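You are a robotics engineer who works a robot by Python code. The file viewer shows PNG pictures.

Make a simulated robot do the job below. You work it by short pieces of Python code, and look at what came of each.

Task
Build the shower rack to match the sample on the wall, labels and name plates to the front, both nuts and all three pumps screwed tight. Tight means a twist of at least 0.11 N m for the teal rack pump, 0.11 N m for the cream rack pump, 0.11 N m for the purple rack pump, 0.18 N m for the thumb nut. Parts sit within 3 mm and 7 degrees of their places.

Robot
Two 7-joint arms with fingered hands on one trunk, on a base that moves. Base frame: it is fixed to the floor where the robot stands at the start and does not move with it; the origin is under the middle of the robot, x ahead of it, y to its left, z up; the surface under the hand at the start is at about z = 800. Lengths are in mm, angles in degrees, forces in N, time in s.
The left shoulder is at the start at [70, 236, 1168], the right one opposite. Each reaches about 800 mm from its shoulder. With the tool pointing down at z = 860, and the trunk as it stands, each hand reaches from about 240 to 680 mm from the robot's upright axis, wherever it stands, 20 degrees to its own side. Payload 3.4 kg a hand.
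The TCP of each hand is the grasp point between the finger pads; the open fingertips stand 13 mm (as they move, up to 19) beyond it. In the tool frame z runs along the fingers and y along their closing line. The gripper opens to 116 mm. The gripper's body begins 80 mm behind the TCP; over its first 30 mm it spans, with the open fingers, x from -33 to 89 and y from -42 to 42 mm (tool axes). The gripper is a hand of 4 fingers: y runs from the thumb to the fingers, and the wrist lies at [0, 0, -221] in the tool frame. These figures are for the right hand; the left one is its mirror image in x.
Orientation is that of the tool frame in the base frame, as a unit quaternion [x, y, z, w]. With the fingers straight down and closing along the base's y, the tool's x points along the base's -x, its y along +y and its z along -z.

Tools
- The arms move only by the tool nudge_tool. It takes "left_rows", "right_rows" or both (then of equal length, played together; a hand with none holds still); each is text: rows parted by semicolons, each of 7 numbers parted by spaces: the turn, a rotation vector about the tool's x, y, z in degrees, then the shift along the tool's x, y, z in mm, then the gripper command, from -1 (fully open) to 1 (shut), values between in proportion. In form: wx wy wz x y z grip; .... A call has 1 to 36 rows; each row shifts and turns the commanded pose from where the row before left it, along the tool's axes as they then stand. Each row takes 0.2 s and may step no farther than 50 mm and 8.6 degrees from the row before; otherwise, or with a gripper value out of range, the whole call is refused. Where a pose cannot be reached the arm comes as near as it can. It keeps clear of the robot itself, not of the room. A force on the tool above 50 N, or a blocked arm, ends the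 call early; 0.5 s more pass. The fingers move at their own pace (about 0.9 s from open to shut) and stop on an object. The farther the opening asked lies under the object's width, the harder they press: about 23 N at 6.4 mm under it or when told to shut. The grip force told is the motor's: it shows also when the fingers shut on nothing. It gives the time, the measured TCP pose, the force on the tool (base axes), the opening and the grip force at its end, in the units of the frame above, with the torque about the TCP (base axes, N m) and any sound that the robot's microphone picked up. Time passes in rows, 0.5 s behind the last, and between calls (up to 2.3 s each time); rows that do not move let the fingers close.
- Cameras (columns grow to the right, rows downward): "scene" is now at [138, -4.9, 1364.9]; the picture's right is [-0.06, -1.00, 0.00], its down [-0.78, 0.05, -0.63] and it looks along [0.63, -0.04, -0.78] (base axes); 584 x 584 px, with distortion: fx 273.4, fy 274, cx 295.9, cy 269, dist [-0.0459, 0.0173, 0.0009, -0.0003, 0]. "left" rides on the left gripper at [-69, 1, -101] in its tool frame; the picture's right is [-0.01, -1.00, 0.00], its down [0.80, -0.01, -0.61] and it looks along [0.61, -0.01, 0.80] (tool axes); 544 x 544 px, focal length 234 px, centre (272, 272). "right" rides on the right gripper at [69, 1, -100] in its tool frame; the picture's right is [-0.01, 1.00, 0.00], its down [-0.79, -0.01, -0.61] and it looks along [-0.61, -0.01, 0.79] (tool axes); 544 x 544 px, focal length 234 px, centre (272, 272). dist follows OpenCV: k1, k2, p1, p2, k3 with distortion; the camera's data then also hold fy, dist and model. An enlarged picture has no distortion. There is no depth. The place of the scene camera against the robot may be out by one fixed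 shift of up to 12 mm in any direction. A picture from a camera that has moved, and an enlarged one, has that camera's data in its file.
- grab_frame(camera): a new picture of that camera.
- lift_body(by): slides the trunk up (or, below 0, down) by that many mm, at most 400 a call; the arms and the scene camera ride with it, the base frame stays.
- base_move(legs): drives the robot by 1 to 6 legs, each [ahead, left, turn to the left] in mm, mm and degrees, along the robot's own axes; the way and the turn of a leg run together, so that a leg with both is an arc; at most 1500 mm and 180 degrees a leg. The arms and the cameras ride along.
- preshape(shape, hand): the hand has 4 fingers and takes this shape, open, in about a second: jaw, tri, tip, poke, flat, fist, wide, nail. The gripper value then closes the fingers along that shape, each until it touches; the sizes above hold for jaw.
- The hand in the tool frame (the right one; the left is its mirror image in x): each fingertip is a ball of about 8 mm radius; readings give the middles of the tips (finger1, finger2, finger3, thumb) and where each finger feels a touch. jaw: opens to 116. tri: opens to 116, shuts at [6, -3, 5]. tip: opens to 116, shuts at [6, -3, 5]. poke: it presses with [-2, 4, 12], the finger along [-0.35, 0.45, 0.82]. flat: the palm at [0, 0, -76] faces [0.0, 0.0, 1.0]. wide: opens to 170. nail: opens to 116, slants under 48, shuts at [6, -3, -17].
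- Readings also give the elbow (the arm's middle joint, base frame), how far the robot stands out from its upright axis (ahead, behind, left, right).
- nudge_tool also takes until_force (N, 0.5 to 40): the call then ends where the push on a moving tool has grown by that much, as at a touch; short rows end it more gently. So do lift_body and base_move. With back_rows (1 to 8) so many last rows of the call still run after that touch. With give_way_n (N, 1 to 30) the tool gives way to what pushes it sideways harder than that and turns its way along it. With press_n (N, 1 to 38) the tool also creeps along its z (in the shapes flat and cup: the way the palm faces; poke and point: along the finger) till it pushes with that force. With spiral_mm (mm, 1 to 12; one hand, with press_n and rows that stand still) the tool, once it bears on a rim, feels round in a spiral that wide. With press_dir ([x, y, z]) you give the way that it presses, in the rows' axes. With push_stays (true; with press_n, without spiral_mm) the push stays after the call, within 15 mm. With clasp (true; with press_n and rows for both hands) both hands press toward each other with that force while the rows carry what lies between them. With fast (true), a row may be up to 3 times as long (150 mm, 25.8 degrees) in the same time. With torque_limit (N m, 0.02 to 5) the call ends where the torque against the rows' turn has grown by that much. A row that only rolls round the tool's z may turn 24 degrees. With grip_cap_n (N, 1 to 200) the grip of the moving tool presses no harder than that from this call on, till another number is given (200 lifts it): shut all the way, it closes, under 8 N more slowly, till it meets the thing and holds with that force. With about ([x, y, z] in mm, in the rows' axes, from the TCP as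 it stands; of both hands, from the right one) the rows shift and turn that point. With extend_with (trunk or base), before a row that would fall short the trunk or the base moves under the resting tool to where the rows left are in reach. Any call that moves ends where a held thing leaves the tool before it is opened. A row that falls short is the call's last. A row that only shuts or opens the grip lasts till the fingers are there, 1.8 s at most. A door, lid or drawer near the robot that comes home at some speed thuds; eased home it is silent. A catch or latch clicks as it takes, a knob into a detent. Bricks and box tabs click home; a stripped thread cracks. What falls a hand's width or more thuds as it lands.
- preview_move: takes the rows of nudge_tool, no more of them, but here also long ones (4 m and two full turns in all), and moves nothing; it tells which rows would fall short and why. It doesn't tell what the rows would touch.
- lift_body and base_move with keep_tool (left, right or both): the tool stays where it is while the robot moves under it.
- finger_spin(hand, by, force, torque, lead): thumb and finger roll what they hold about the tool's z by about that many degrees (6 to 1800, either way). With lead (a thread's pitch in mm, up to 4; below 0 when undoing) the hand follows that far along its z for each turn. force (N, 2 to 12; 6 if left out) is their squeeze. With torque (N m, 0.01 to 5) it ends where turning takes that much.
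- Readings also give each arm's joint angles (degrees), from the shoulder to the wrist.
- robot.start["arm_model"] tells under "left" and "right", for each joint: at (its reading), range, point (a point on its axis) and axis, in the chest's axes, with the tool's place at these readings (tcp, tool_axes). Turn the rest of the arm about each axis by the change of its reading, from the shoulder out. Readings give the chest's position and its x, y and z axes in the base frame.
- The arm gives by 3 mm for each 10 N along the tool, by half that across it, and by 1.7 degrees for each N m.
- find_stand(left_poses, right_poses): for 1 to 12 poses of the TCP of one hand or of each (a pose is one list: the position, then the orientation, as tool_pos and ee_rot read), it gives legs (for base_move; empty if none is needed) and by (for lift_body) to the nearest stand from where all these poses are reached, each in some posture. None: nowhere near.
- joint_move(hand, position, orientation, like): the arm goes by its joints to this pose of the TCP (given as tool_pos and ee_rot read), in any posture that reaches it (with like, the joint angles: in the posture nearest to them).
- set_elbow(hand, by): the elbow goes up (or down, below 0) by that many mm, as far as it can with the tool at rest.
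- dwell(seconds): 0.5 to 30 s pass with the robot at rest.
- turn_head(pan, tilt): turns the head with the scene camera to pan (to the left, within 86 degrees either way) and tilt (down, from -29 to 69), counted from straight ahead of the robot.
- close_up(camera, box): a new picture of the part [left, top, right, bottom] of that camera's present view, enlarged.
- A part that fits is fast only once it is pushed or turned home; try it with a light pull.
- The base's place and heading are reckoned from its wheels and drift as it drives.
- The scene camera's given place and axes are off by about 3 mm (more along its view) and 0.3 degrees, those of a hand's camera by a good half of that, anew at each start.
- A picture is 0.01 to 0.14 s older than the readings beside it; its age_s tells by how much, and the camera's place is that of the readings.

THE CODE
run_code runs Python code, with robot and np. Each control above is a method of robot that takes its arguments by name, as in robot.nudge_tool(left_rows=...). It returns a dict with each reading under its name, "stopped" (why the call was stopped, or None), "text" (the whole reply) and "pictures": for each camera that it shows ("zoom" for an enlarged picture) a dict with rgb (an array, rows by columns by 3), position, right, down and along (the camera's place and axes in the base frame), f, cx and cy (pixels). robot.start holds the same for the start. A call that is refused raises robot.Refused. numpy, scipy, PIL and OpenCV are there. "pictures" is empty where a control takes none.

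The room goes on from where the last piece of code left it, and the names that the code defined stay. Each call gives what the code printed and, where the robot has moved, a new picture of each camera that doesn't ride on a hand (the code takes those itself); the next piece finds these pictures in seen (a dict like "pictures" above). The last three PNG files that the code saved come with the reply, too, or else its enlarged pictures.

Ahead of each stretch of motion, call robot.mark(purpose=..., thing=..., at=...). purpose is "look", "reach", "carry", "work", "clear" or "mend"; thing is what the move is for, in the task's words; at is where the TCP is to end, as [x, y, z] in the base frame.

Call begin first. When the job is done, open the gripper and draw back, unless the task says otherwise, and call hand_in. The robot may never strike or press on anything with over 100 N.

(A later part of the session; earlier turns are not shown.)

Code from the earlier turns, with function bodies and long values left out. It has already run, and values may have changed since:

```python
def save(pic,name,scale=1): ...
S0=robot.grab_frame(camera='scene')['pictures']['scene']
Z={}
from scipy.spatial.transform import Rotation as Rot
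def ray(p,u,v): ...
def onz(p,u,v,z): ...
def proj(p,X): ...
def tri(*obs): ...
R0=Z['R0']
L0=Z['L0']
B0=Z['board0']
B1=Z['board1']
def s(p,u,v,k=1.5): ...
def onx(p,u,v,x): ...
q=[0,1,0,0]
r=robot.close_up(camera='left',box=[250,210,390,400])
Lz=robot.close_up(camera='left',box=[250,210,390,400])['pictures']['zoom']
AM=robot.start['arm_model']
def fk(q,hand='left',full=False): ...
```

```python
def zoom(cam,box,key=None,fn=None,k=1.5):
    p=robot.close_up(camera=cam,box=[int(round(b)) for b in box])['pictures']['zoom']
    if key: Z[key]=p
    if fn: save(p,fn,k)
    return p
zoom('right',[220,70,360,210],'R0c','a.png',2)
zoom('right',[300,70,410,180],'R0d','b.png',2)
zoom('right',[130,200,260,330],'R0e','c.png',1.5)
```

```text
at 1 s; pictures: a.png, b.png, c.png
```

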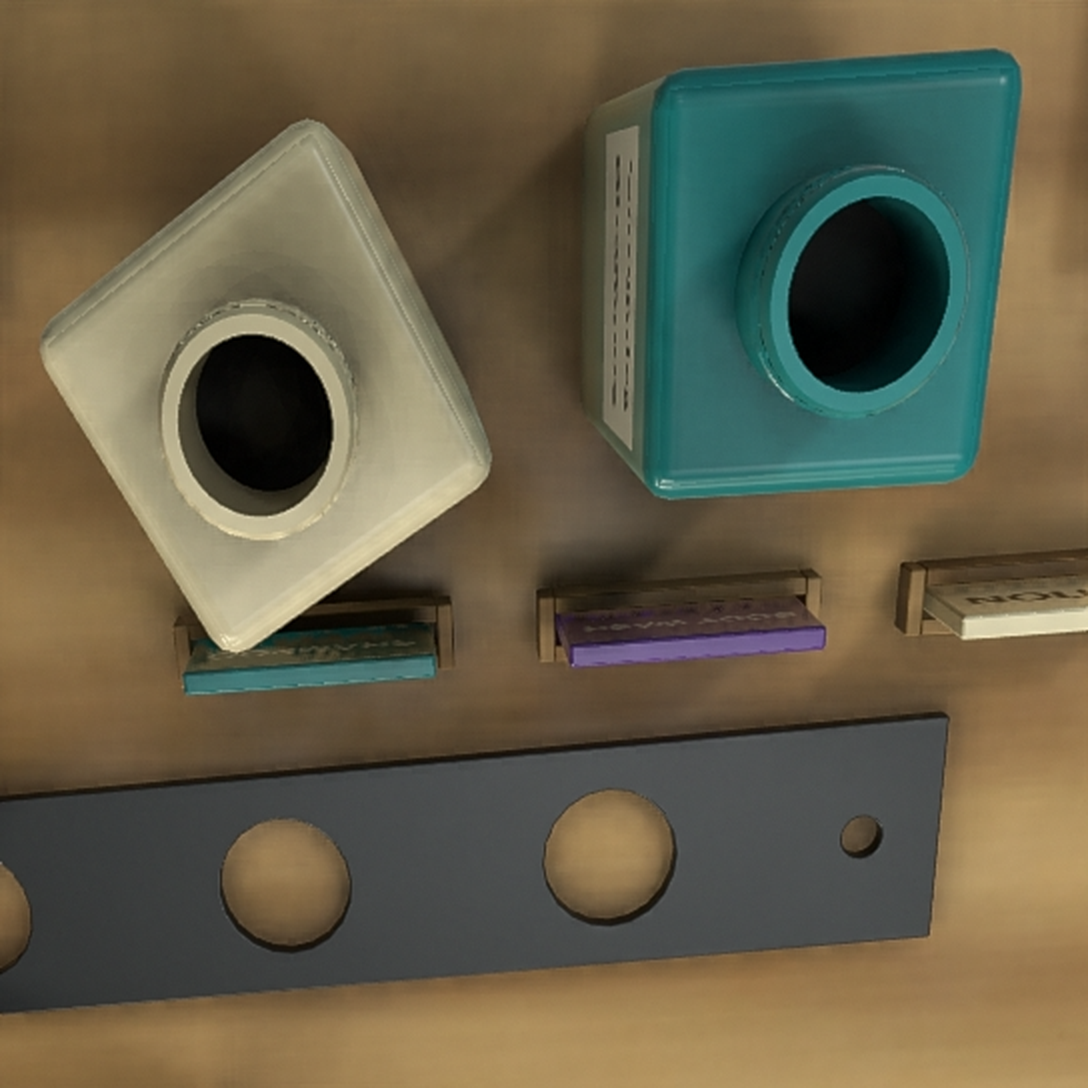

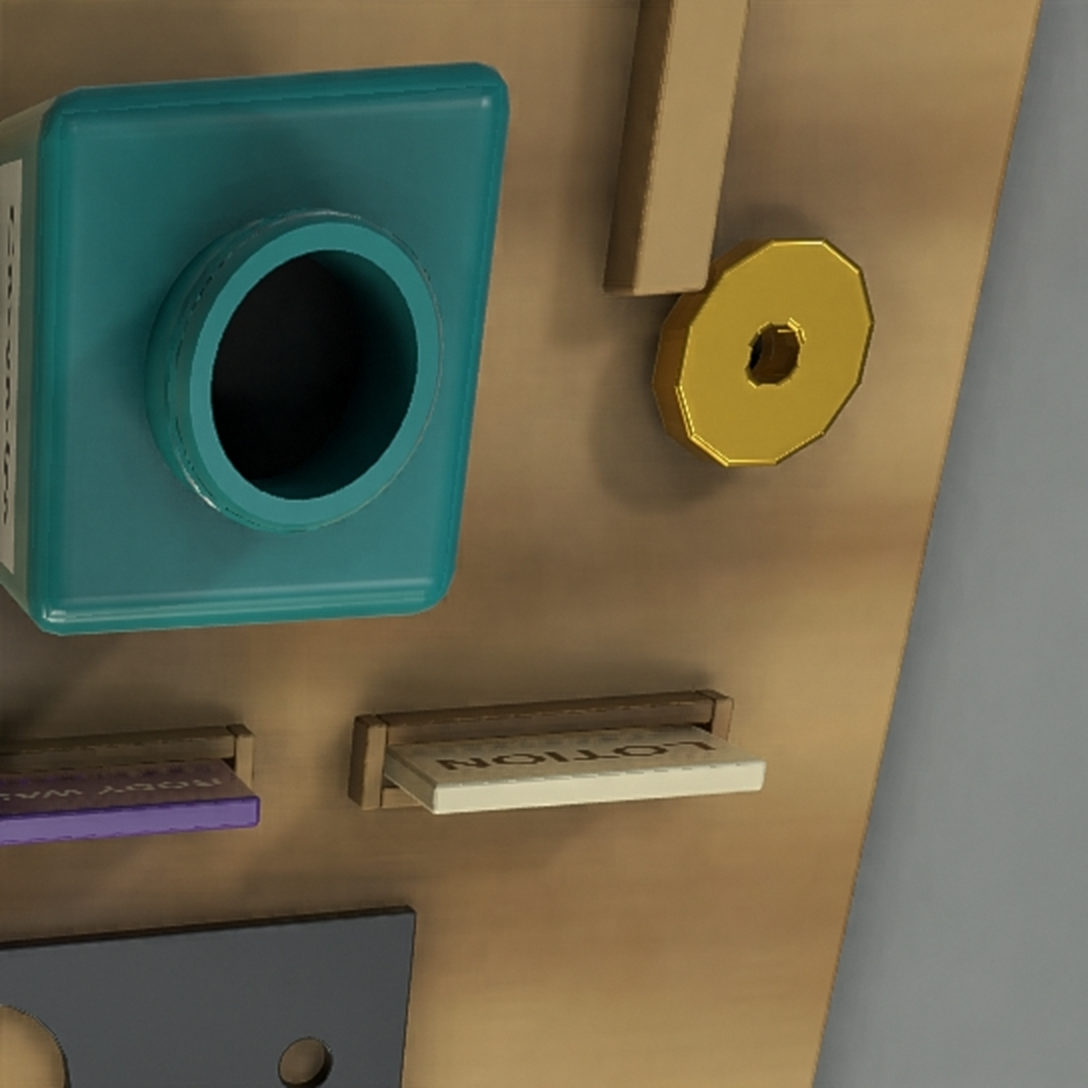

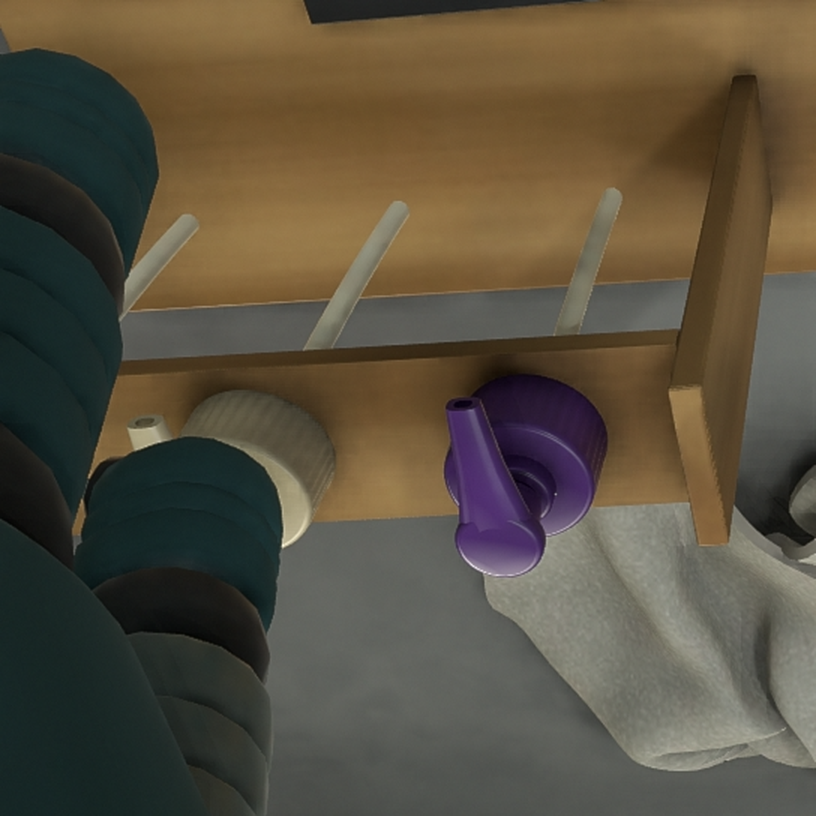

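```python
C=Z['R0c'];D=Z['R0d']
print('lotion TL',tri(s(B0,108,369),s(D,765,765,2)),'TR',tri(s(B0,275,358),s(D,433,788,2)))
print('teal sh corner FL',tri(s(B0,449,416),s(C,1008,60,2)),'FR',tri(s(B0,627,401),s(C,668,80,2)),'BL',tri(s(B0,414,275),s(C,965,474,2)))
zs=926
print('teal',[onz(*s(C,u,v,2),zs) for u,v in [(1022,48),(660,72),(648,500),(975,482)]])
print('cream',[onz(*s(C,u,v,2),zs) for u,v in [(315,110),(35,345),(228,660),(498,472)]])
print('purple',[onz(*s(Z['R0b'],u,v),zs) for u,v in [(122,228),(303,308),(288,480),(125,412)]])
for n,pp,a,b in [('lotion',D,(765,775),(433,800)),('purple',C,(826,637),(570,656)),('teal',C,(436,667),(185,685))]:
    print(n,onz(*s(pp,*a,2),842),onz(*s(pp,*b,2),842))
print('plate',[onz(*s(C,u,v,2),815) for u,v in [(948,715),(929,936),(861,836),(610,857),(545,860),(677,853),(286,885)]])
print('nut',[onz(*s(D,u,v,2),822) for u,v in [(774,353),(680,370),(872,335)]])
K1=Z['base1'];K0=Z['base0']
print('studs',tri(s(K1,175,118),s(K0,27,230)),tri(s(K1,734,328),s(K0,636,215)))
print('rack corners z808',[onz(*s(K1,u,v),808) for u,v in [(71,437),(688,727),(795,587),(203,332)]])
print('rack corners z808',[onz(*s(K0,u,v),808) for u,v in [(122,546),(759,528),(799,400),(205,417)]])
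print('post feet',[onz(*s(K1,u,v),808) for u,v in [(180,387),(707,625)]])
print('pockets',[onz(*s(K1,u,v),828) for u,v in [(188,403),(298,451),(375,383),(268,338),(328,467),(446,519),(522,446),(407,397),(481,537),(611,596),(681,512),(556,460)]])
print('slots',[onz(*s(K1,u,v),818) for u,v in [(162,443),(273,495),(288,481),(178,431),(303,512),(421,567),(437,552),(320,497),(456,583),(586,641),(601,626),(473,567)]])
```

```text
lotion TL (array([522.3, -56.9, 852.9]), [2.05, 2.05]) TR (array([ 524.3, -102.1,  852.6]), [1.38, 1.38])
teal sh corner FL (array([ 452. , -126.6,  923.2]), [1.26, 1.26]) FR (array([ 453.2, -167.6,  924.6]), [0.82, 0.82]) BL (array([ 494.2, -124.9,  923.6]), [0.58, 0.58])
teal [array([ 450.4, -126.9,  926. ]), array([ 452.1, -169.4,  926. ]), array([ 496.1, -167.8,  926. ]), array([ 494.5, -124.5,  926. ])]
cream [array([ 455.2, -210.5,  926. ]), array([ 478.1, -247.2,  926. ]), array([ 514.9, -225.1,  926. ]), array([ 492.7, -187.8,  926. ])]
purple [array([ 451.6, -365.7,  926. ]), array([ 468.2, -326.1,  926. ]), array([ 508.3, -344.5,  926. ]), array([ 490.9, -383.6,  926. ])]
lotion [524.  -53.9 842. ] [ 526.7 -100.1  842. ]
purple [ 527.8 -124.5  842. ] [ 530.4 -170.5  842. ]
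teal [ 532.  -194.9  842. ] [ 534.5 -240.9  842. ]
plate [array([546.9, -92.8, 815. ]), array([590.5, -89.4, 815. ]), array([ 569.8, -106.8,  815. ]), array([ 573.5, -158.4,  815. ]), array([ 573.9, -171.9,  815. ]), array([ 572.8, -144.5,  815. ]), array([ 578.4, -226. ,  815. ])]
nut [array([476.2, -58.1, 822. ]), array([478. , -70.3, 822. ]), array([474.4, -45.4, 822. ])]
studs (array([753.9, 546.3, 951.1]), [2.63, 2.63]) (array([757.7, 315.5, 946. ]), [2.31, 2.31])
rack corners z808 [array([717.8, 578. , 808. ]), array([717.4, 303.7, 808. ]), array([802.9, 303. , 808. ]), array([805.3, 577.8, 808. ])]
rack corners z808 [array([728.9, 585. , 808. ]), array([723.5, 305.3, 808. ]), array([810.4, 304.8, 808. ]), array([814.9, 583.5, 808. ])]
post feet [array([769. , 562.3, 808. ]), array([766.3, 320.6, 808. ])]
pockets [array([741.5, 536.5, 828. ]), array([742. , 483.6, 828. ]), array([794.9, 483. , 828. ]), array([795.1, 536. , 828. ]), array([740.6, 468.7, 828. ]), array([740.9, 416. , 828. ]), array([794. , 414.5, 828. ]), array([794.5, 467.5, 828. ]), array([739.7, 400.2, 828. ]), array([739.2, 346.3, 828. ]), array([794.2, 346.6, 828. ]), array([794.1, 399.5, 828. ])]
slots [array([725.8, 537.6, 818. ]), array([725.2, 483.5, 818. ]), array([735.3, 483.6, 818. ]), array([735.4, 537.1, 818. ]), array([723.7, 468.5, 818. ]), array([723.3, 415.6, 818. ]), array([733.6, 415.1, 818. ]), array([734.5, 468.2, 818. ]), array([723.4, 400.6, 818. ]), array([724.2, 347.5, 818. ]), array([733.8, 346.8, 818. ]), array([734.3, 400. , 818. ])]
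at 1 s; pictures: none, as the robot has not moved
```

```python
for n,(u,v) in dict(xfoot=(718,357),xfoot2=(720,445),wood1=(340,483),wood2=(352,550),wallbase=(420,565),left=(30,425),wood3=(108,512)).items():
    print(n,onz(*s(L0,u,v),0))
print('right wall',onz(S0,545,410,0),onz(S0,575,470,0),'bin',onz(S0,500,412,0),onz(S0,465,390,0))
zoom('left',[420,180,544,440],None,'a.png',1.5)
ST={'last':robot.start}
def upd(r):
    ST['last']=r; return r
def pose(hand='left'):
    r=ST['last']; return np.array(r[hand+'_tool_pos'],float),Rot.from_quat(r[hand+'_ee_rot'])
def Rd(psi,tilt=None):
    # left hand straight down, camera side pointing to world azimuth psi
    return Rot.from_euler('z',psi,degrees=True)*Rot.from_quat([0,1,0,0])
def psi_of(R):
    x=R.apply([-1,0,0]); return np.degrees(np.arctan2(x[1],x[0]))
def g_of(w): return float(np.clip(1-w/58.,-1,1))
def rows_from(poses,grips,start):
    P,R=start; out=[]
    for (p,r),g in zip(poses,grips):
        w=(R.inv()*r).as_rotvec(degrees=True); d=R.inv().apply(np.array(p)-P)
        out.append(' '.join('%.3f'%v for v in (*w,*d,g))); P,R=np.array(p,float),r
    return '; '.join(out)
def brief(r,h='left'):
    P=np.array(r[h+'_tool_pos']);R=Rot.from_quat(r[h+'_ee_rot'])
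    print('t',r['t'],'stop:',r['stopped'],'| pos',P,'psi %.1f'%psi_of(R),'z',np.round(R.apply([0,0,1]),3).tolist(),'F',r[h+'_force'],'M',r[h+'_moment'],'w',r[h+'_grip_width'],'gf',r[h+'_finger_force'],'q',r[h+'_joint angles'])
    std=('t:','left_','right_','trunk','robot x','stands','chest','head')
    for l in r['text'].split('\n'):
        if not l.startswith(std) or 'touch' in l or 'mean' in l: print('   >',l)
print(robot.preview_move(left_rows='0 0 8 40 0 0 -1; 0 0 8 40 0 0 -1'))
```

```text
xfoot [ -105.1 -1022.3     0. ]
xfoot2 [ -585.1 -1295.      0. ]
wood1 [-880.6  578.4    0. ]
wood2 [-1529.8   571.4     0. ]
wallbase [-1709.7   127.      0. ]
left [-490.9 1972.6    0. ]
wood3 [-1145.6  1944.8     0. ]
right wall [  333.3 -1173.9     0. ] [  114.4 -1152.4     0. ] bin [ 339.6 -958.9    0. ] [ 444.8 -838.3    0. ]
{'stopped': None, 'text': 'every row is in reach\nleft fingertips at the last pose, as now bent (base frame): [[457.0, 290.0, 1140.0], [420.0, 301.0, 1140.0], [384.0, 174.0, 1140.0], [420.0, 163.0, 1140.0]]', 'every row is in reach': '', 'left fingertips at the last pose, as now bent (base frame)': [[457.0, 290.0, 1140.0], [420.0, 301.0, 1140.0], [384.0, 174.0, 1140.0], [420.0, 163.0, 1140.0]], 'pictures': {}}
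at 1 s; pictures: scene, a.png
```

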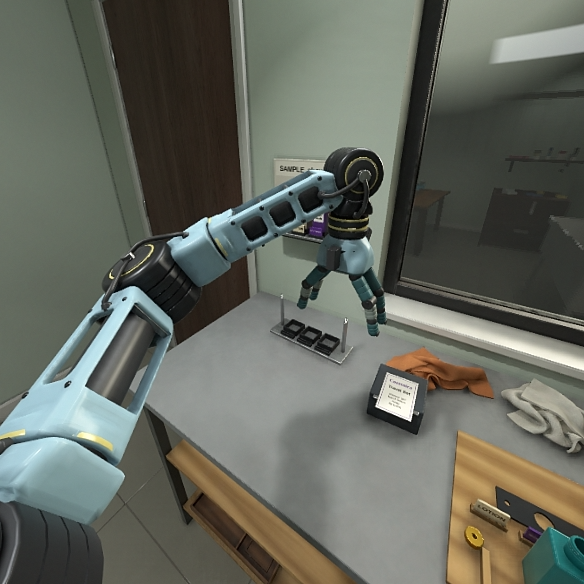

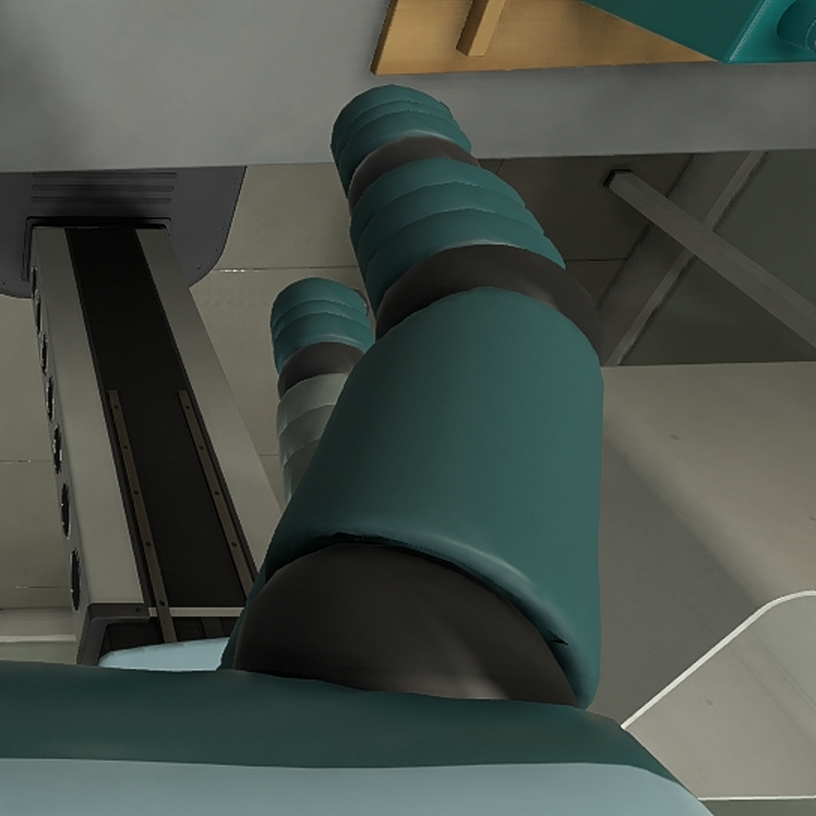

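```python
def base_now():
    return np.array(ST['last']['robot x, y, heading'],float)
def leg_to(x,y,h):
    bx,by,bh=base_now(); th=np.radians(h-bh)
    d=Rot.from_euler('z',-np.radians(bh)-th/2).apply([x-bx,y-by,0])[:2]
    if abs(th)>1e-3: d=d/(np.sin(th/2)/(th/2))
    return [float(round(d[0],1)),float(round(d[1],1)),float(round(h-bh,1))]
lg=leg_to(68,170,-60);print(lg)
robot.mark(purpose='reach',thing='cream name plate',at=[520,-150,1144])
r=upd(robot.base_move(legs=[lg])); brief(r); print(r['robot x, y, heading'],r['chest position'])
robot.mark(purpose='look',thing='sample on the wall',at=r['left_tool_pos'])
r=upd(robot.turn_head(pan=58,tilt=36))
```

```text
[-28.6, 190.4, -60.1]
t 4.9 stop: None | pos [ 513.9 -148.7 1144.3] psi -59.7 z [-0.001, 0.003, -1.0] F [-0.7, -0.1, 0.4] M [0.0, -0.02, 0.01] w 115.9 gf 0.0 q [105.1, 41.8, -75.7, 82.8, -81.0, 115.3, -45.5]
[69.4, 169.3, -59.8] [67.5, 165.7, 1168.6]
at 6 s; pictures: scene
```

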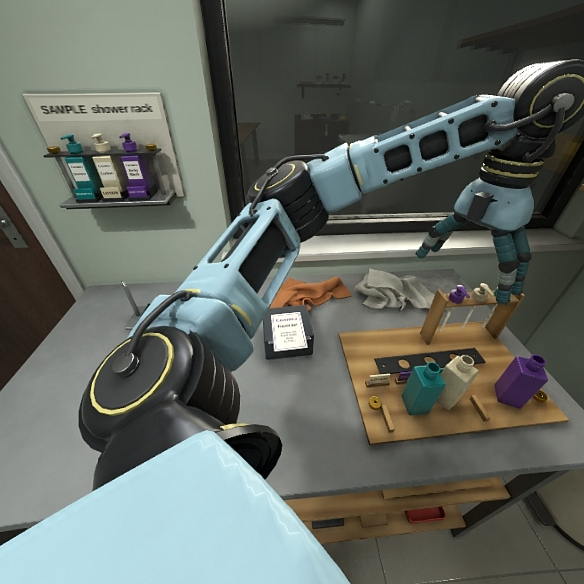

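```python
S2=seen['scene'];print(S2['position'])
zoom('scene',[35,95,185,225],'sample','a.png',2)
Z['L1']=robot.grab_frame(camera='left')['pictures']['left'];save(Z['L1'],'b.png',2)
Z['R1']=robot.grab_frame(camera='right')['pictures']['right'];save(Z['R1'],'c.png',1.5)
```

```text
[ 190.8  118.9 1388.6]
at 6 s; pictures: a.png, b.png, c.png
```

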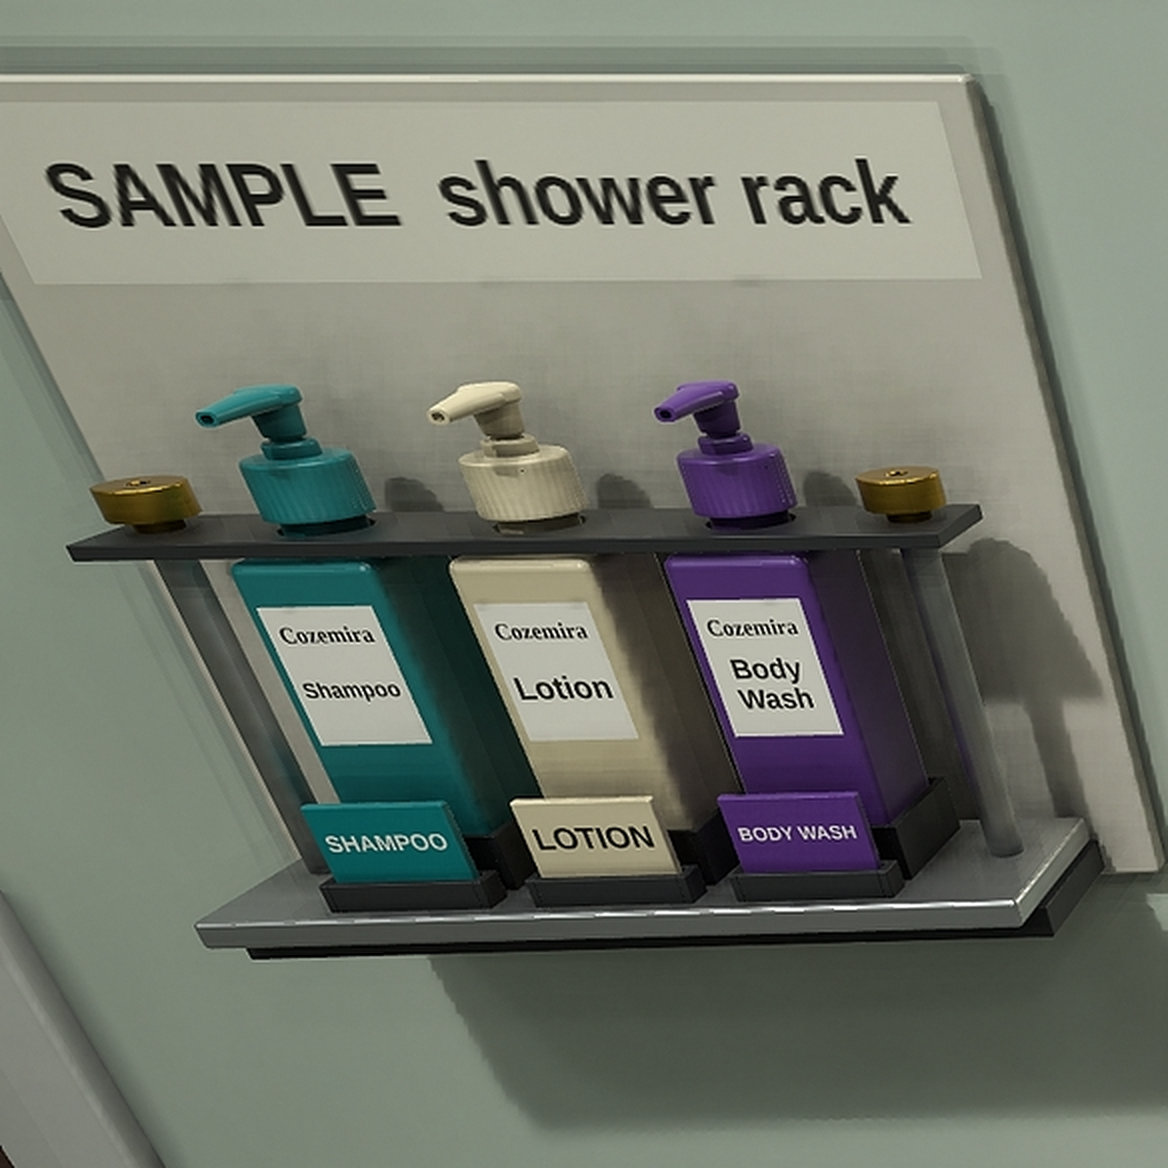

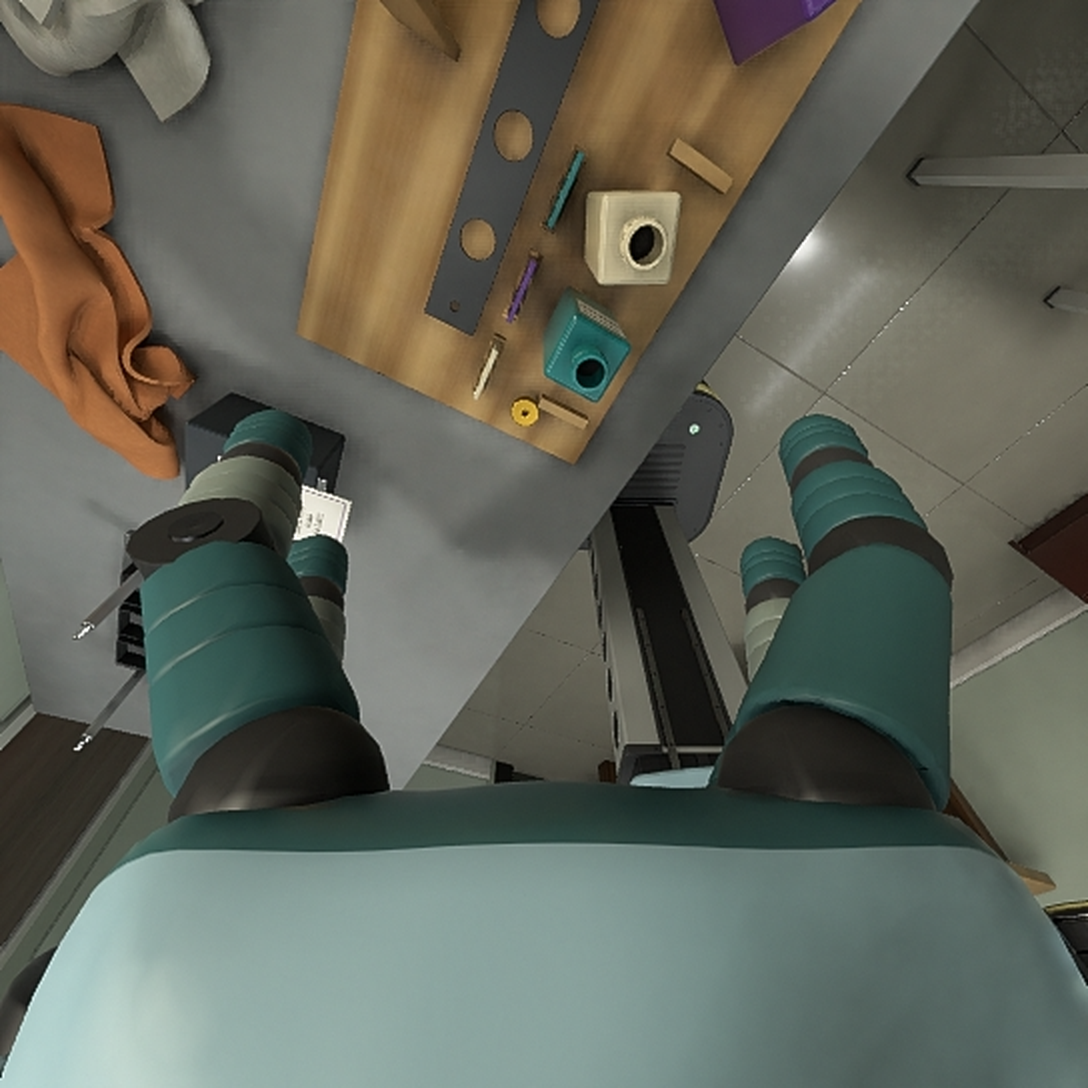

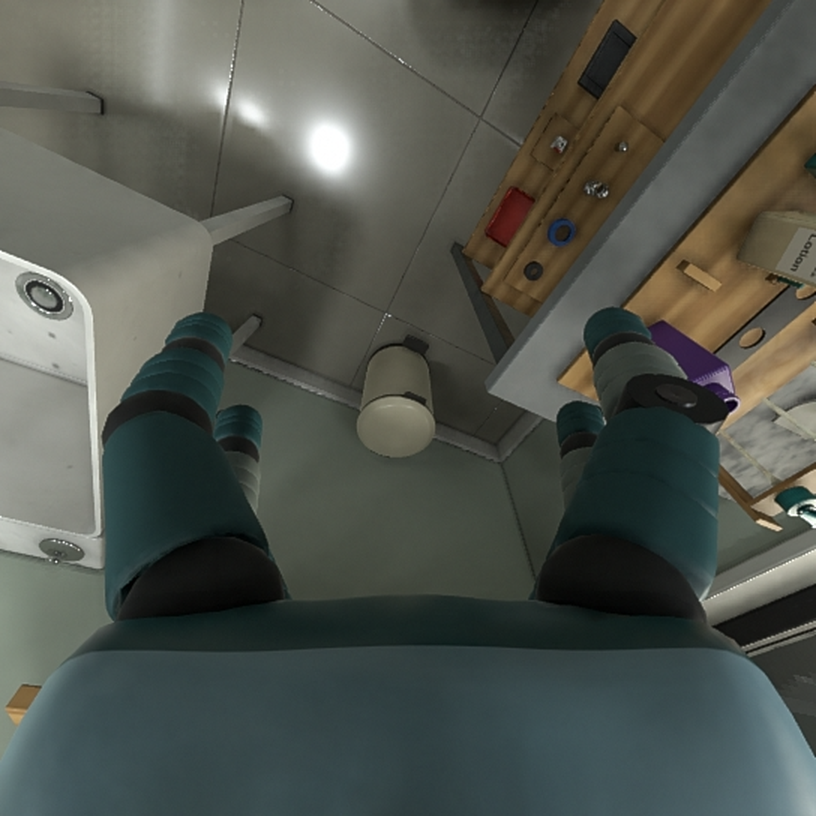

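```python
print('sink legs',onz(*s(Z['R1'],290,205),0),onz(*s(Z['R1'],100,102),0),onz(*s(Z['R1'],260,322),0))
zoom('left',[205,125,315,235],'L1a','a.png',2)
zoom('left',[230,40,360,170],'L1b','b.png',2)
zoom('right',[410,190,520,300],'R1a','c.png',1.5)
```

```text
sink legs [-109.5 -638.5    0. ] [-611.8 -655.9    0. ] [  -87.1 -1051.9     0. ]
at 6 s; pictures: a.png, b.png, c.png
```

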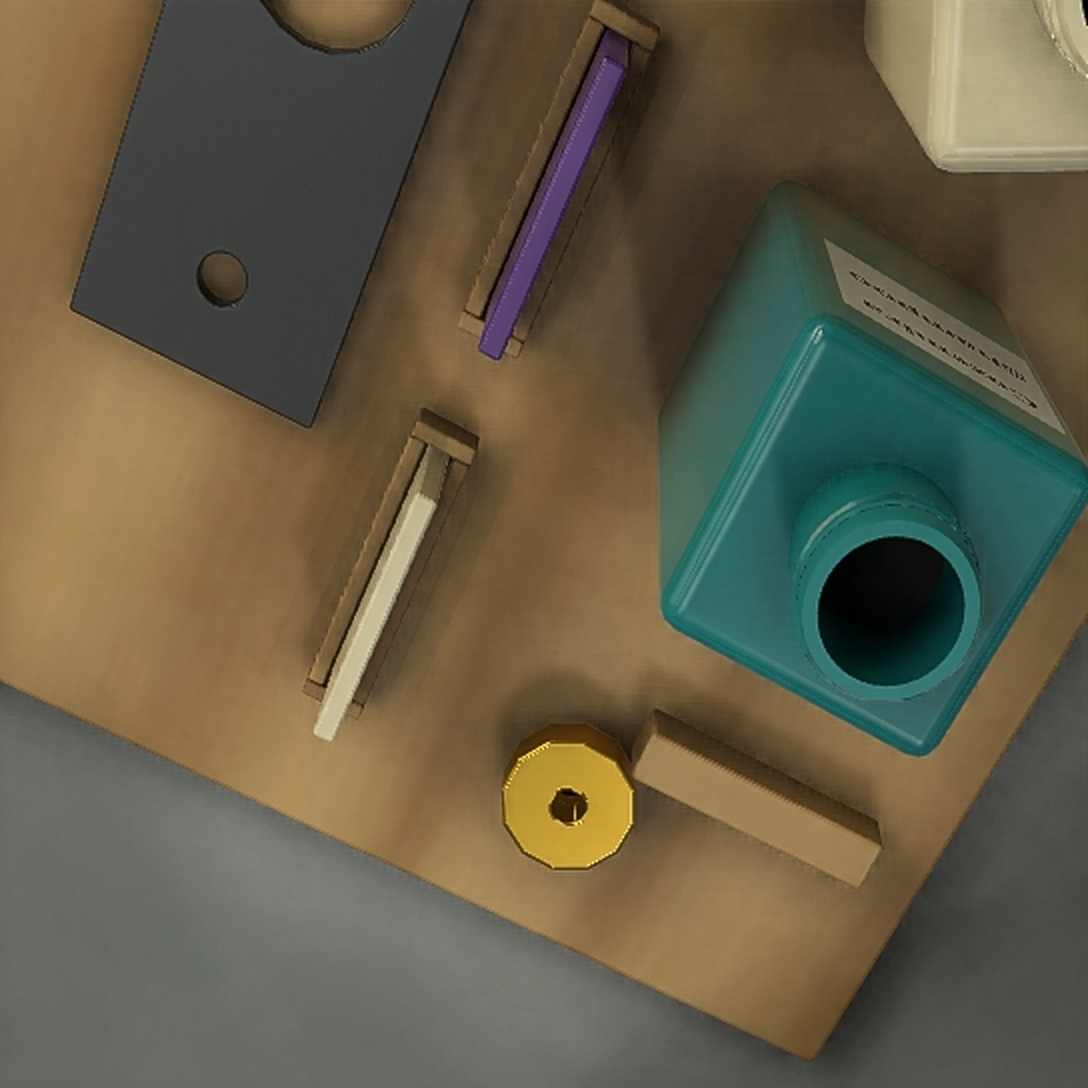

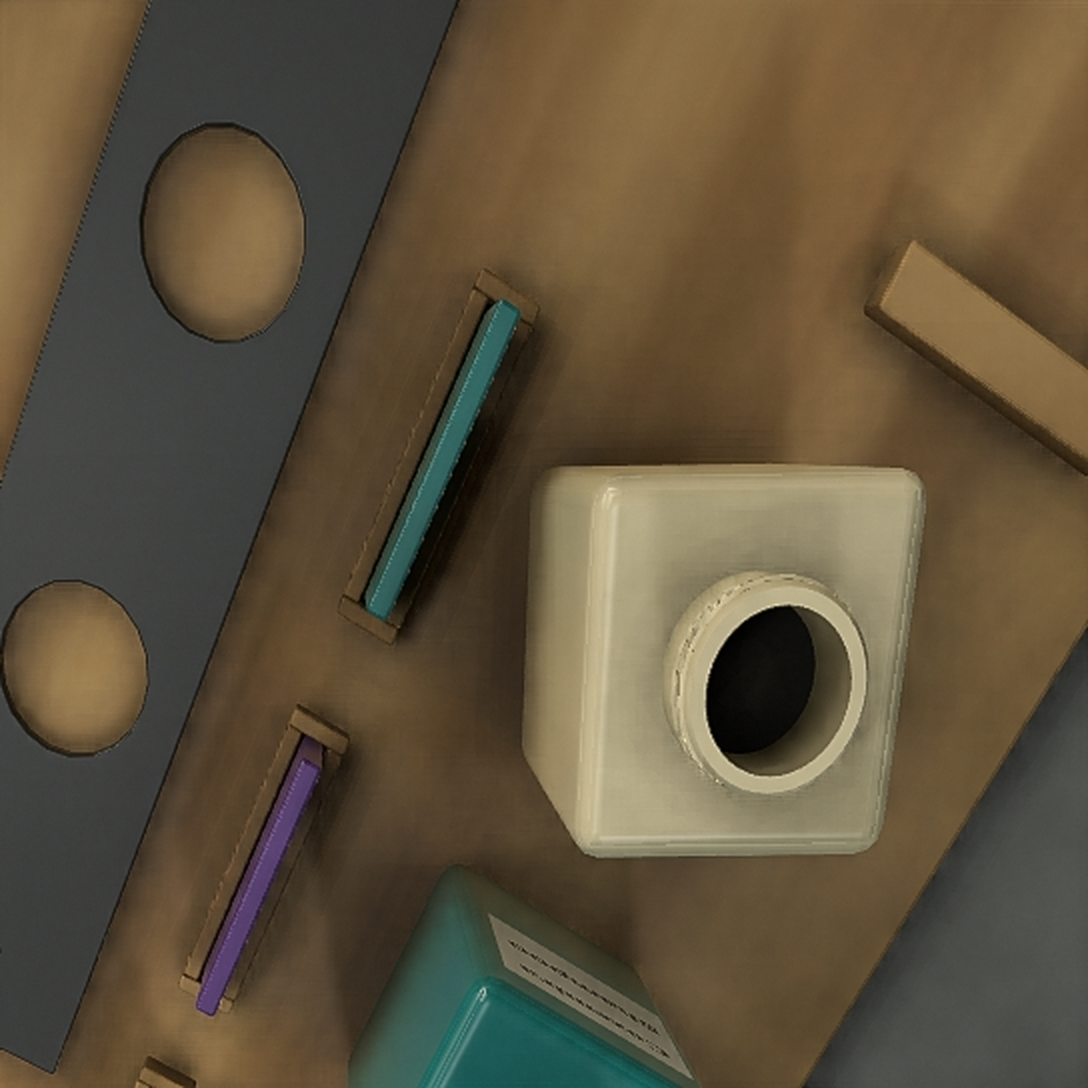

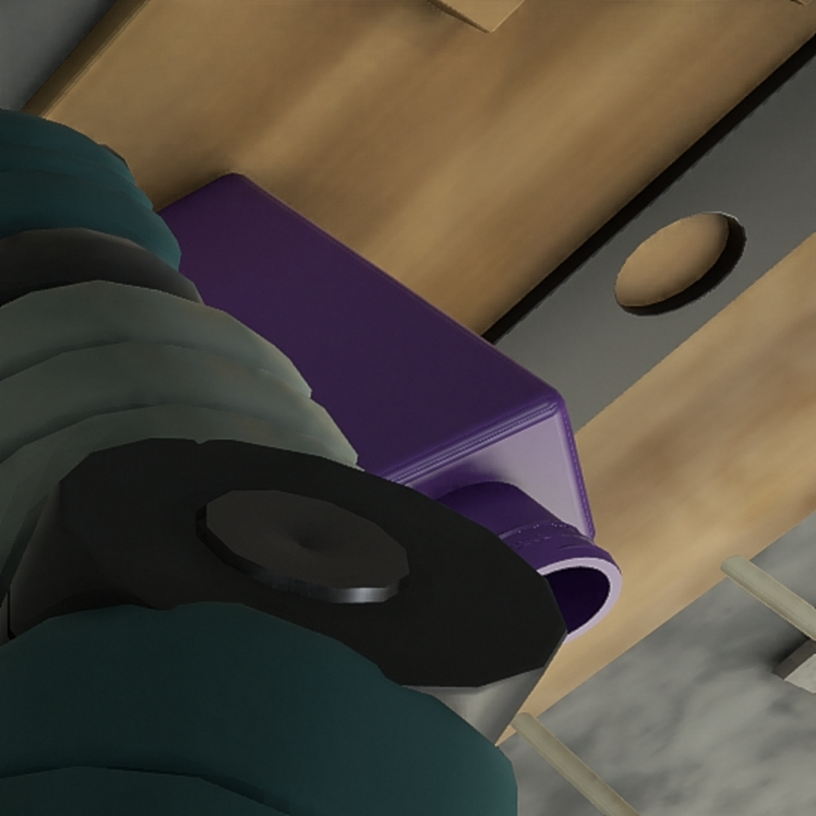

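```python
A=Z['L1a'];B=Z['L1b']
for z in (842,850):
    print(z,'lotion',onz(*s(A,427,498,2),z),onz(*s(A,323,738,2),z),'purple',onz(*s(A,615,60,2),z),onz(*s(A,490,357,2),z),'teal',onz(*s(B,509,305,2),z),onz(*s(B,376,615,2),z))
print('nut',onz(*s(A,568,805,2),826),'plate hole',onz(*s(A,222,278,2),815))
print('teal top',onz(*s(A,891,610,2),950),'cream top',onz(*s(B,779,690,2),950))
from scipy.spatial.transform import Slerp
from scipy.interpolate import CubicSpline
def plan(wps,g0=None,vmax=42.,wmax=8.0,hand='left',rad=25.,ease=True,start=None,tail=0):
    """wps: list of (pos, psi or Rotation, opening_mm or None); psi is unwrapped degrees. Corners are rounded."""
    P0,R0_=start if start is not None else pose(hand)
    ps0=ST.get('psi',psi_of(R0_)); ps0=ps0+((psi_of(R0_)-ps0+180)%360-180)
    g=ST.get('g',-1.) if g0 is None else g0
    pts=[np.r_[P0,ps0,g]]
    for p,ps,w in wps:
        g=g if w is None else (1. if w<=0 else g_of(w))
        pts.append(np.r_[p,ps,g])
    pts=np.array(pts,float)
    def L(a,b): return max(np.linalg.norm(a[:3]-b[:3]),abs(a[3]-b[3])*vmax/wmax,1e-6)
    dense=[pts[0]]
    for i in range(1,len(pts)):
        if i<len(pts)-1 and rad>0:
            a,b,c=pts[i-1],pts[i],pts[i+1]
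            rr=min(rad,L(a,b)/2,L(b,c)/2)
            p1=b+(a-b)*rr/L(a,b);p2=b+(c-b)*rr/L(b,c)
            for t in np.linspace(0,1,12): dense.append((1-t)**2*p1+2*t*(1-t)*b+t*t*p2)
        else: dense.append(pts[i])
    dense=np.array(dense); sc=np.r_[0,np.cumsum([L(dense[i],dense[i+1]) for i in range(len(dense)-1)])]
    S=sc[-1]
    n=1
    while True:
        wts=np.ones(n)
        if ease and n>=3: wts[0]=.55;wts[-1]=.35
        if ease and n>=5: wts[-2]=.7
        if S/wts.sum()<=vmax+1e-6: break
        n+=1
    ss=np.cumsum(wts)/wts.sum()*S
    out=np.array([[np.interp(x,sc,dense[:,k]) for k in range(5)] for x in ss])
    # remove the small start tilt over the first row
    poses=[(o[:3],Rd(o[3])) for o in out]; grips=[float(np.clip(o[4],-1,1)) for o in out]
    for _ in range(tail): poses.append(poses[-1]);grips.append(grips[-1])
    return rows_from(poses,grips,(P0,R0_)),out
def go(wps,preview=False,quiet=False,**kw):
    pk={k:kw.pop(k) for k in list(kw) if k in('g0','vmax','wmax','rad','ease','tail','start')}
    rows,out=plan(wps,**pk)
    rl=rows.split(';')
    if preview:
        print(len(rl),'rows:',robot.preview_move(left_rows=';'.join(rl[:36]))['text']);return
    assert len(rl)<=36,len(rl)
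    r=upd(robot.nudge_tool(left_rows=rows,**kw)); ST['psi']=out[-1][3]; ST['g']=float(out[-1][4]); ST['aim']=out[-1][:4].copy()
    if not quiet: brief(r)
    return r
ST['psi']=-59.7;ST['g']=-1.
go([([522,-78,900],93,30)],preview=True)
go([([522,-78,1000],93,30),([473,-147,990],182,30)],preview=True)
```

```text
842 lotion [528.4 -97.1 842. ] [525.7 -51.5 842. ] purple [ 532.9 -167.3  842. ] [ 529.6 -121.5  842. ] teal [ 537.1 -237.   842. ] [ 534.2 -191.6  842. ]
850 lotion [528.8 -99.3 850. ] [526.1 -54.6 850. ] purple [ 533.2 -168.2  850. ] [ 530.  -123.3  850. ] teal [ 537.4 -236.4  850. ] [ 534.5 -192.   850. ]
nut [479.7 -57.1 826. ] plate hole [ 572.8 -103.5  815. ]
teal top [ 478.1 -144.9  950. ] cream top [ 490.3 -215.7  950. ]
21 rows: every row is in reach
left fingertips at the last pose, as now bent (base frame): [[455.0, -63.0, 894.0], [457.0, -101.0, 894.0], [588.0, -94.0, 894.0], [586.0, -56.0, 894.0]]
32 rows: left hand would fall short: row 30, 31 (row 30: joint 3, 7 at its end (1 is at the shoulder); short by 7.0 mm and 8.0 degrees; another posture of the arm reaches the last pose; with extend_with the robot looks for a place from which the rows are in reach)
left fingertips at the last pose, as now bent (base frame): [[455.0, -214.0, 985.0], [493.0, -213.0, 985.0], [489.0, -81.0, 984.0], [451.0, -82.0, 984.0]]
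at 6 s; pictures: scene
```

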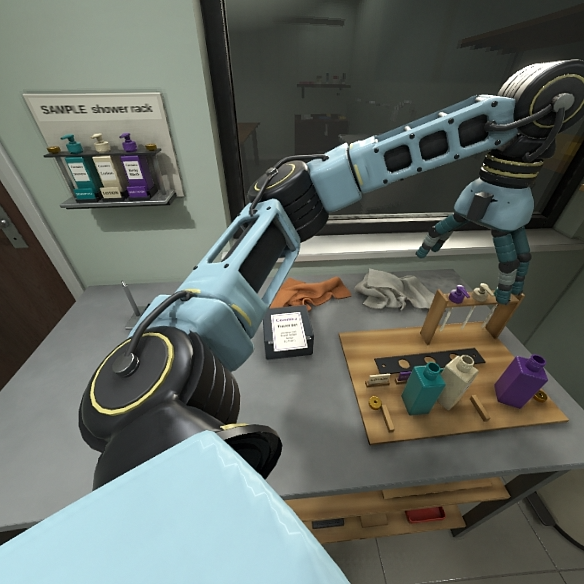

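```python
robot.mark(purpose='reach',thing='cream name plate',at=[527,-75,895])
r=go([([527.3,-75.5,985],93.4,30),([527.3,-75.5,895],93.4,30)])
print(r['left_fingertips'],r['left_elbow'],r['chest position'])
def look(key,box=None,fn='a.png',k=2):
    p=robot.grab_frame(camera='left')['pictures']['left'] if box is None else robot.close_up(camera='left',box=[int(round(b)) for b in box])['pictures']['zoom']
    p['tcp']=pose(); Z[key]=p
    if fn: save(p,fn,k)
    return p
look('L2');look('L2a',[200,150,340,290],'b.png')
```

```text
t 11.8 stop: None | pos [526.9 -76.3 895.4] psi 93.4 z [-0.001, -0.001, -1.0] F [0.5, -0.6, -0.7] M [-0.02, 0.01, -0.01] w 29.7 gf 0.0 q [98.2, 64.1, -108.3, 111.1, -90.7, 78.3, 109.8]
   > left joints allow a turn about the tool's z of: [280.0, -60.0]
[[-18.5, 22.4, 5.0], [18.9, 22.7, 5.0], [19.0, -22.9, 5.3], [-20.0, -23.1, 5.5]] [579.8, 220.5, 1180.4] [67.6, 166.0, 1167.3]
at 12 s; pictures: scene, a.png, b.png
```

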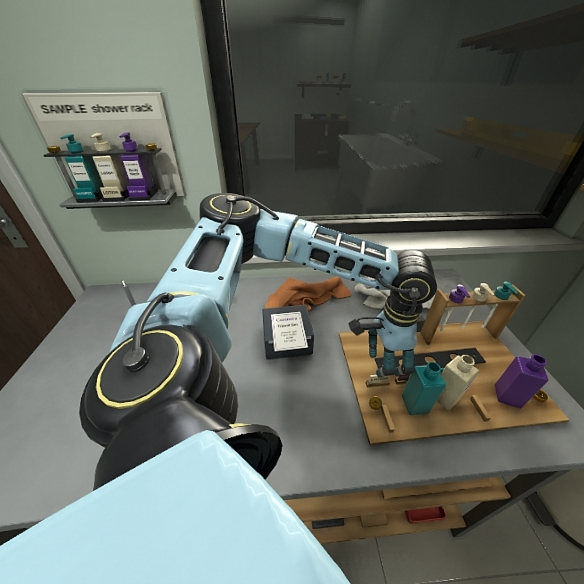

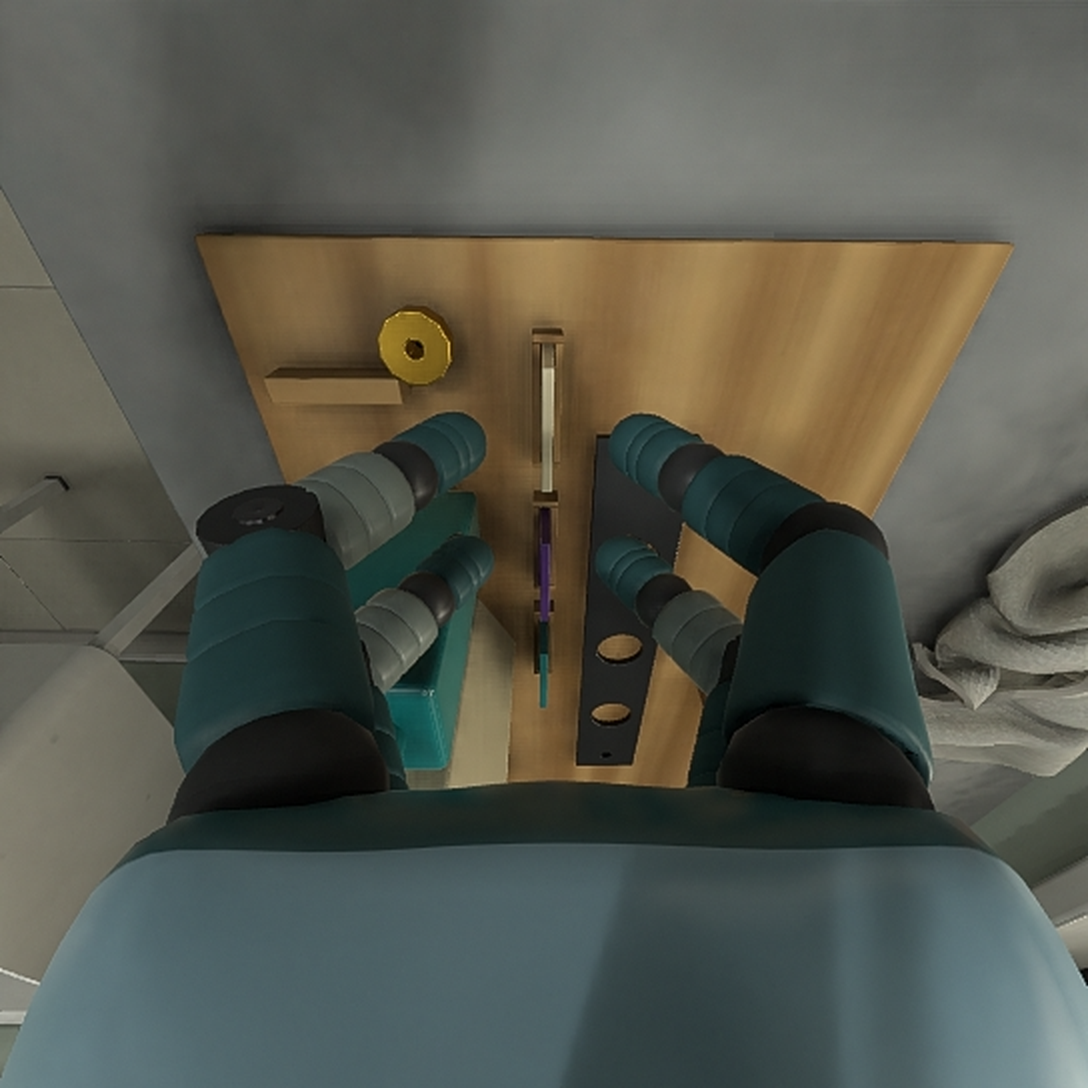

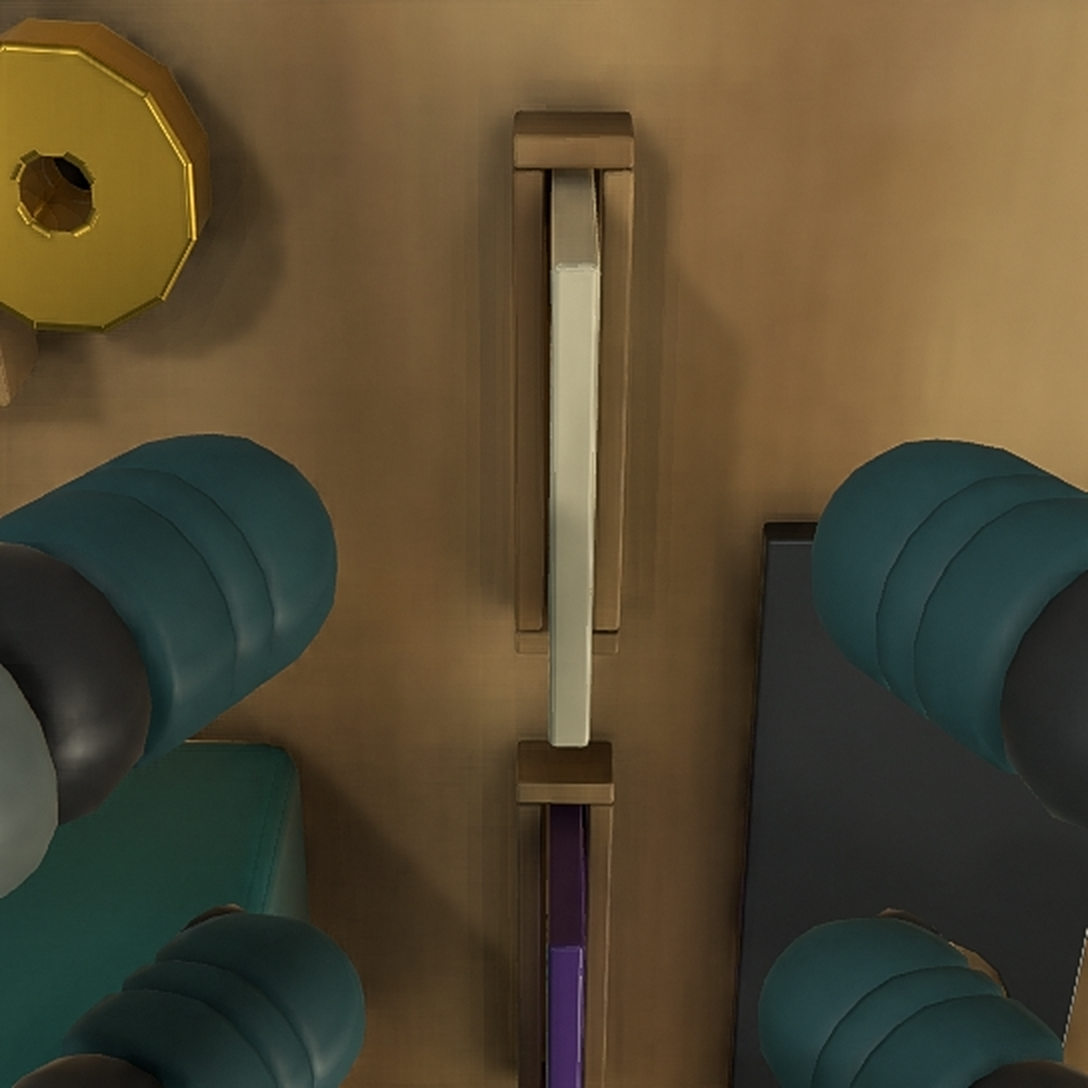

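```python
E=Z['L2a'];F=Z['L2']
np.set_printoptions(precision=2,suppress=True)
print('near',tri(s(A,323,738,2),s(E,576,265,2)),'far',tri(s(A,427,498,2),s(E,570,746,2)))
print('purple near',tri(s(A,490,357,2),s(E,568,947,2)))
print('nut',tri(s(A,568,805,2),s(E,55,194,2)))
print('board FL',tri(s(A,812,1060,2),s(F,196,236,2)),'BL',tri(s(Z['L1'],298,333,2),s(F,1014,245,2)))
print('plate corner',tri(s(A,311,427,2),s(E,765,542,2)))
print('holder corner',tri(s(A,304,690,2),s(E,634,138,2)))
P,R=pose()
def sphere_ext(p,c,rad,k=2):
    # silhouette extremes of a ball in the picture
    o=np.array(p['position']);d=c-o;D=np.linalg.norm(d);d/=D
    a=np.cross(d,[1,0,0.1]);a/=np.linalg.norm(a);b=np.cross(d,a)
    rr=rad*np.sqrt(1-(rad/D)**2);cc=o+d*(D-rad*rad/D)
    uv=np.array([proj(p,cc+rr*(a*np.cos(t)+b*np.sin(t))) for t in np.linspace(0,6.283,200)]);uv=(uv+.5)*k-.5
    return uv[:,0].min().round(),uv[:,0].max().round(),uv[:,1].min().round(),uv[:,1].max().round()
for t in ST['last']['left_fingertips']:
    print(t,sphere_ext(E,P+R.apply(t),8))
print(R.inv().apply(E['position']-P))
```

```text
near (array([526.05, -52.9 , 845.61]), [0.18, 0.18]) far (array([528.76, -98.02, 845.43]), [0.17, 0.17])
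purple near (array([ 530.11, -122.26,  845.48]), [0.32, 0.32])
nut (array([479.37, -56.32, 823.9 ]), [0.02, 0.02])
board FL (array([405.87, -28.61, 808.41]), [0.29, 0.29]) BL (array([682.34, -12.61, 807.57]), [0.25, 0.25])
plate corner (array([549.59, -89.74, 814.7 ]), [0.18, 0.18])
holder corner (array([531.32, -49.09, 819.65]), [0.08, 0.08])
[-18.5, 22.4, 5.0] (np.float64(79.0), np.float64(340.0), np.float64(431.0), np.float64(692.0))
[18.9, 22.7, 5.0] (np.float64(152.0), np.float64(368.0), np.float64(916.0), np.float64(1129.0))
[19.0, -22.9, 5.3] (np.float64(759.0), np.float64(974.0), np.float64(918.0), np.float64(1130.0))
[-20.0, -23.1, 5.5] (np.float64(808.0), np.float64(1070.0), np.float64(409.0), np.float64(672.0))
[ -68.63    0.97 -100.19]
at 12 s; pictures: none, as the robot has not moved
```

```python
robot.mark(purpose='reach',thing='cream name plate',at=[527.4,-75.5,844.5])
r=go([([527.4,-75.5,844.5],93.4,20)],vmax=22)
def grip(g,n=1,**kw):
    r=upd(robot.nudge_tool(left_rows='; '.join(['0 0 0 0 0 0 %.3f'%g]*n),**kw)); ST['g']=g; brief(r); return r
print(r['left_fingertips'])
r=grip(1.0)
print(r['left_fingertips'])
look('L3',[180,180,360,360],'a.png')
```

```text
t 13.4 stop: None | pos [526.4 -75.5 843.7] psi 93.4 z [0.0, -0.003, -1.0] F [0.8, 0.4, -0.3] M [0.04, 0.02, -0.01] w 20.8 gf 0.1 q [92.1, 62.2, -110.5, 108.5, -95.3, 71.8, 110.3]
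   > left joints allow a turn about the tool's z of: [280.0, -60.0]
[[-19.1, 17.7, 4.1], [18.4, 18.2, 4.0], [18.4, -18.2, 4.2], [-19.2, -17.6, 3.6]]
t 14.8 stop: None | pos [526.5 -75.1 843.3] psi 93.4 z [-0.001, -0.001, -1.0] F [0.7, 0.4, -0.6] M [-0.04, -0.03, 0.0] w 0.7 gf 22.4 q [92.1, 62.2, -110.5, 108.6, -95.3, 71.8, 110.3]
   > left_mean force: [0.1, 0.14, 0.21]
   > left_touch: [[-19.2, 3.5, 3.7], [18.6, 2.1, 4.3], [19.1, -2.2, 3.3], [-18.7, -1.0, 3.9]]
   > right_mean force: [0.13, -0.17, -0.03]
   > left joints allow a turn about the tool's z of: [280.0, -60.0]
[[-18.9, 7.0, 4.0], [18.9, 6.3, 4.3], [18.8, -7.1, 4.2], [-18.8, -6.4, 4.2]]
at 15 s; pictures: scene, a.png
```

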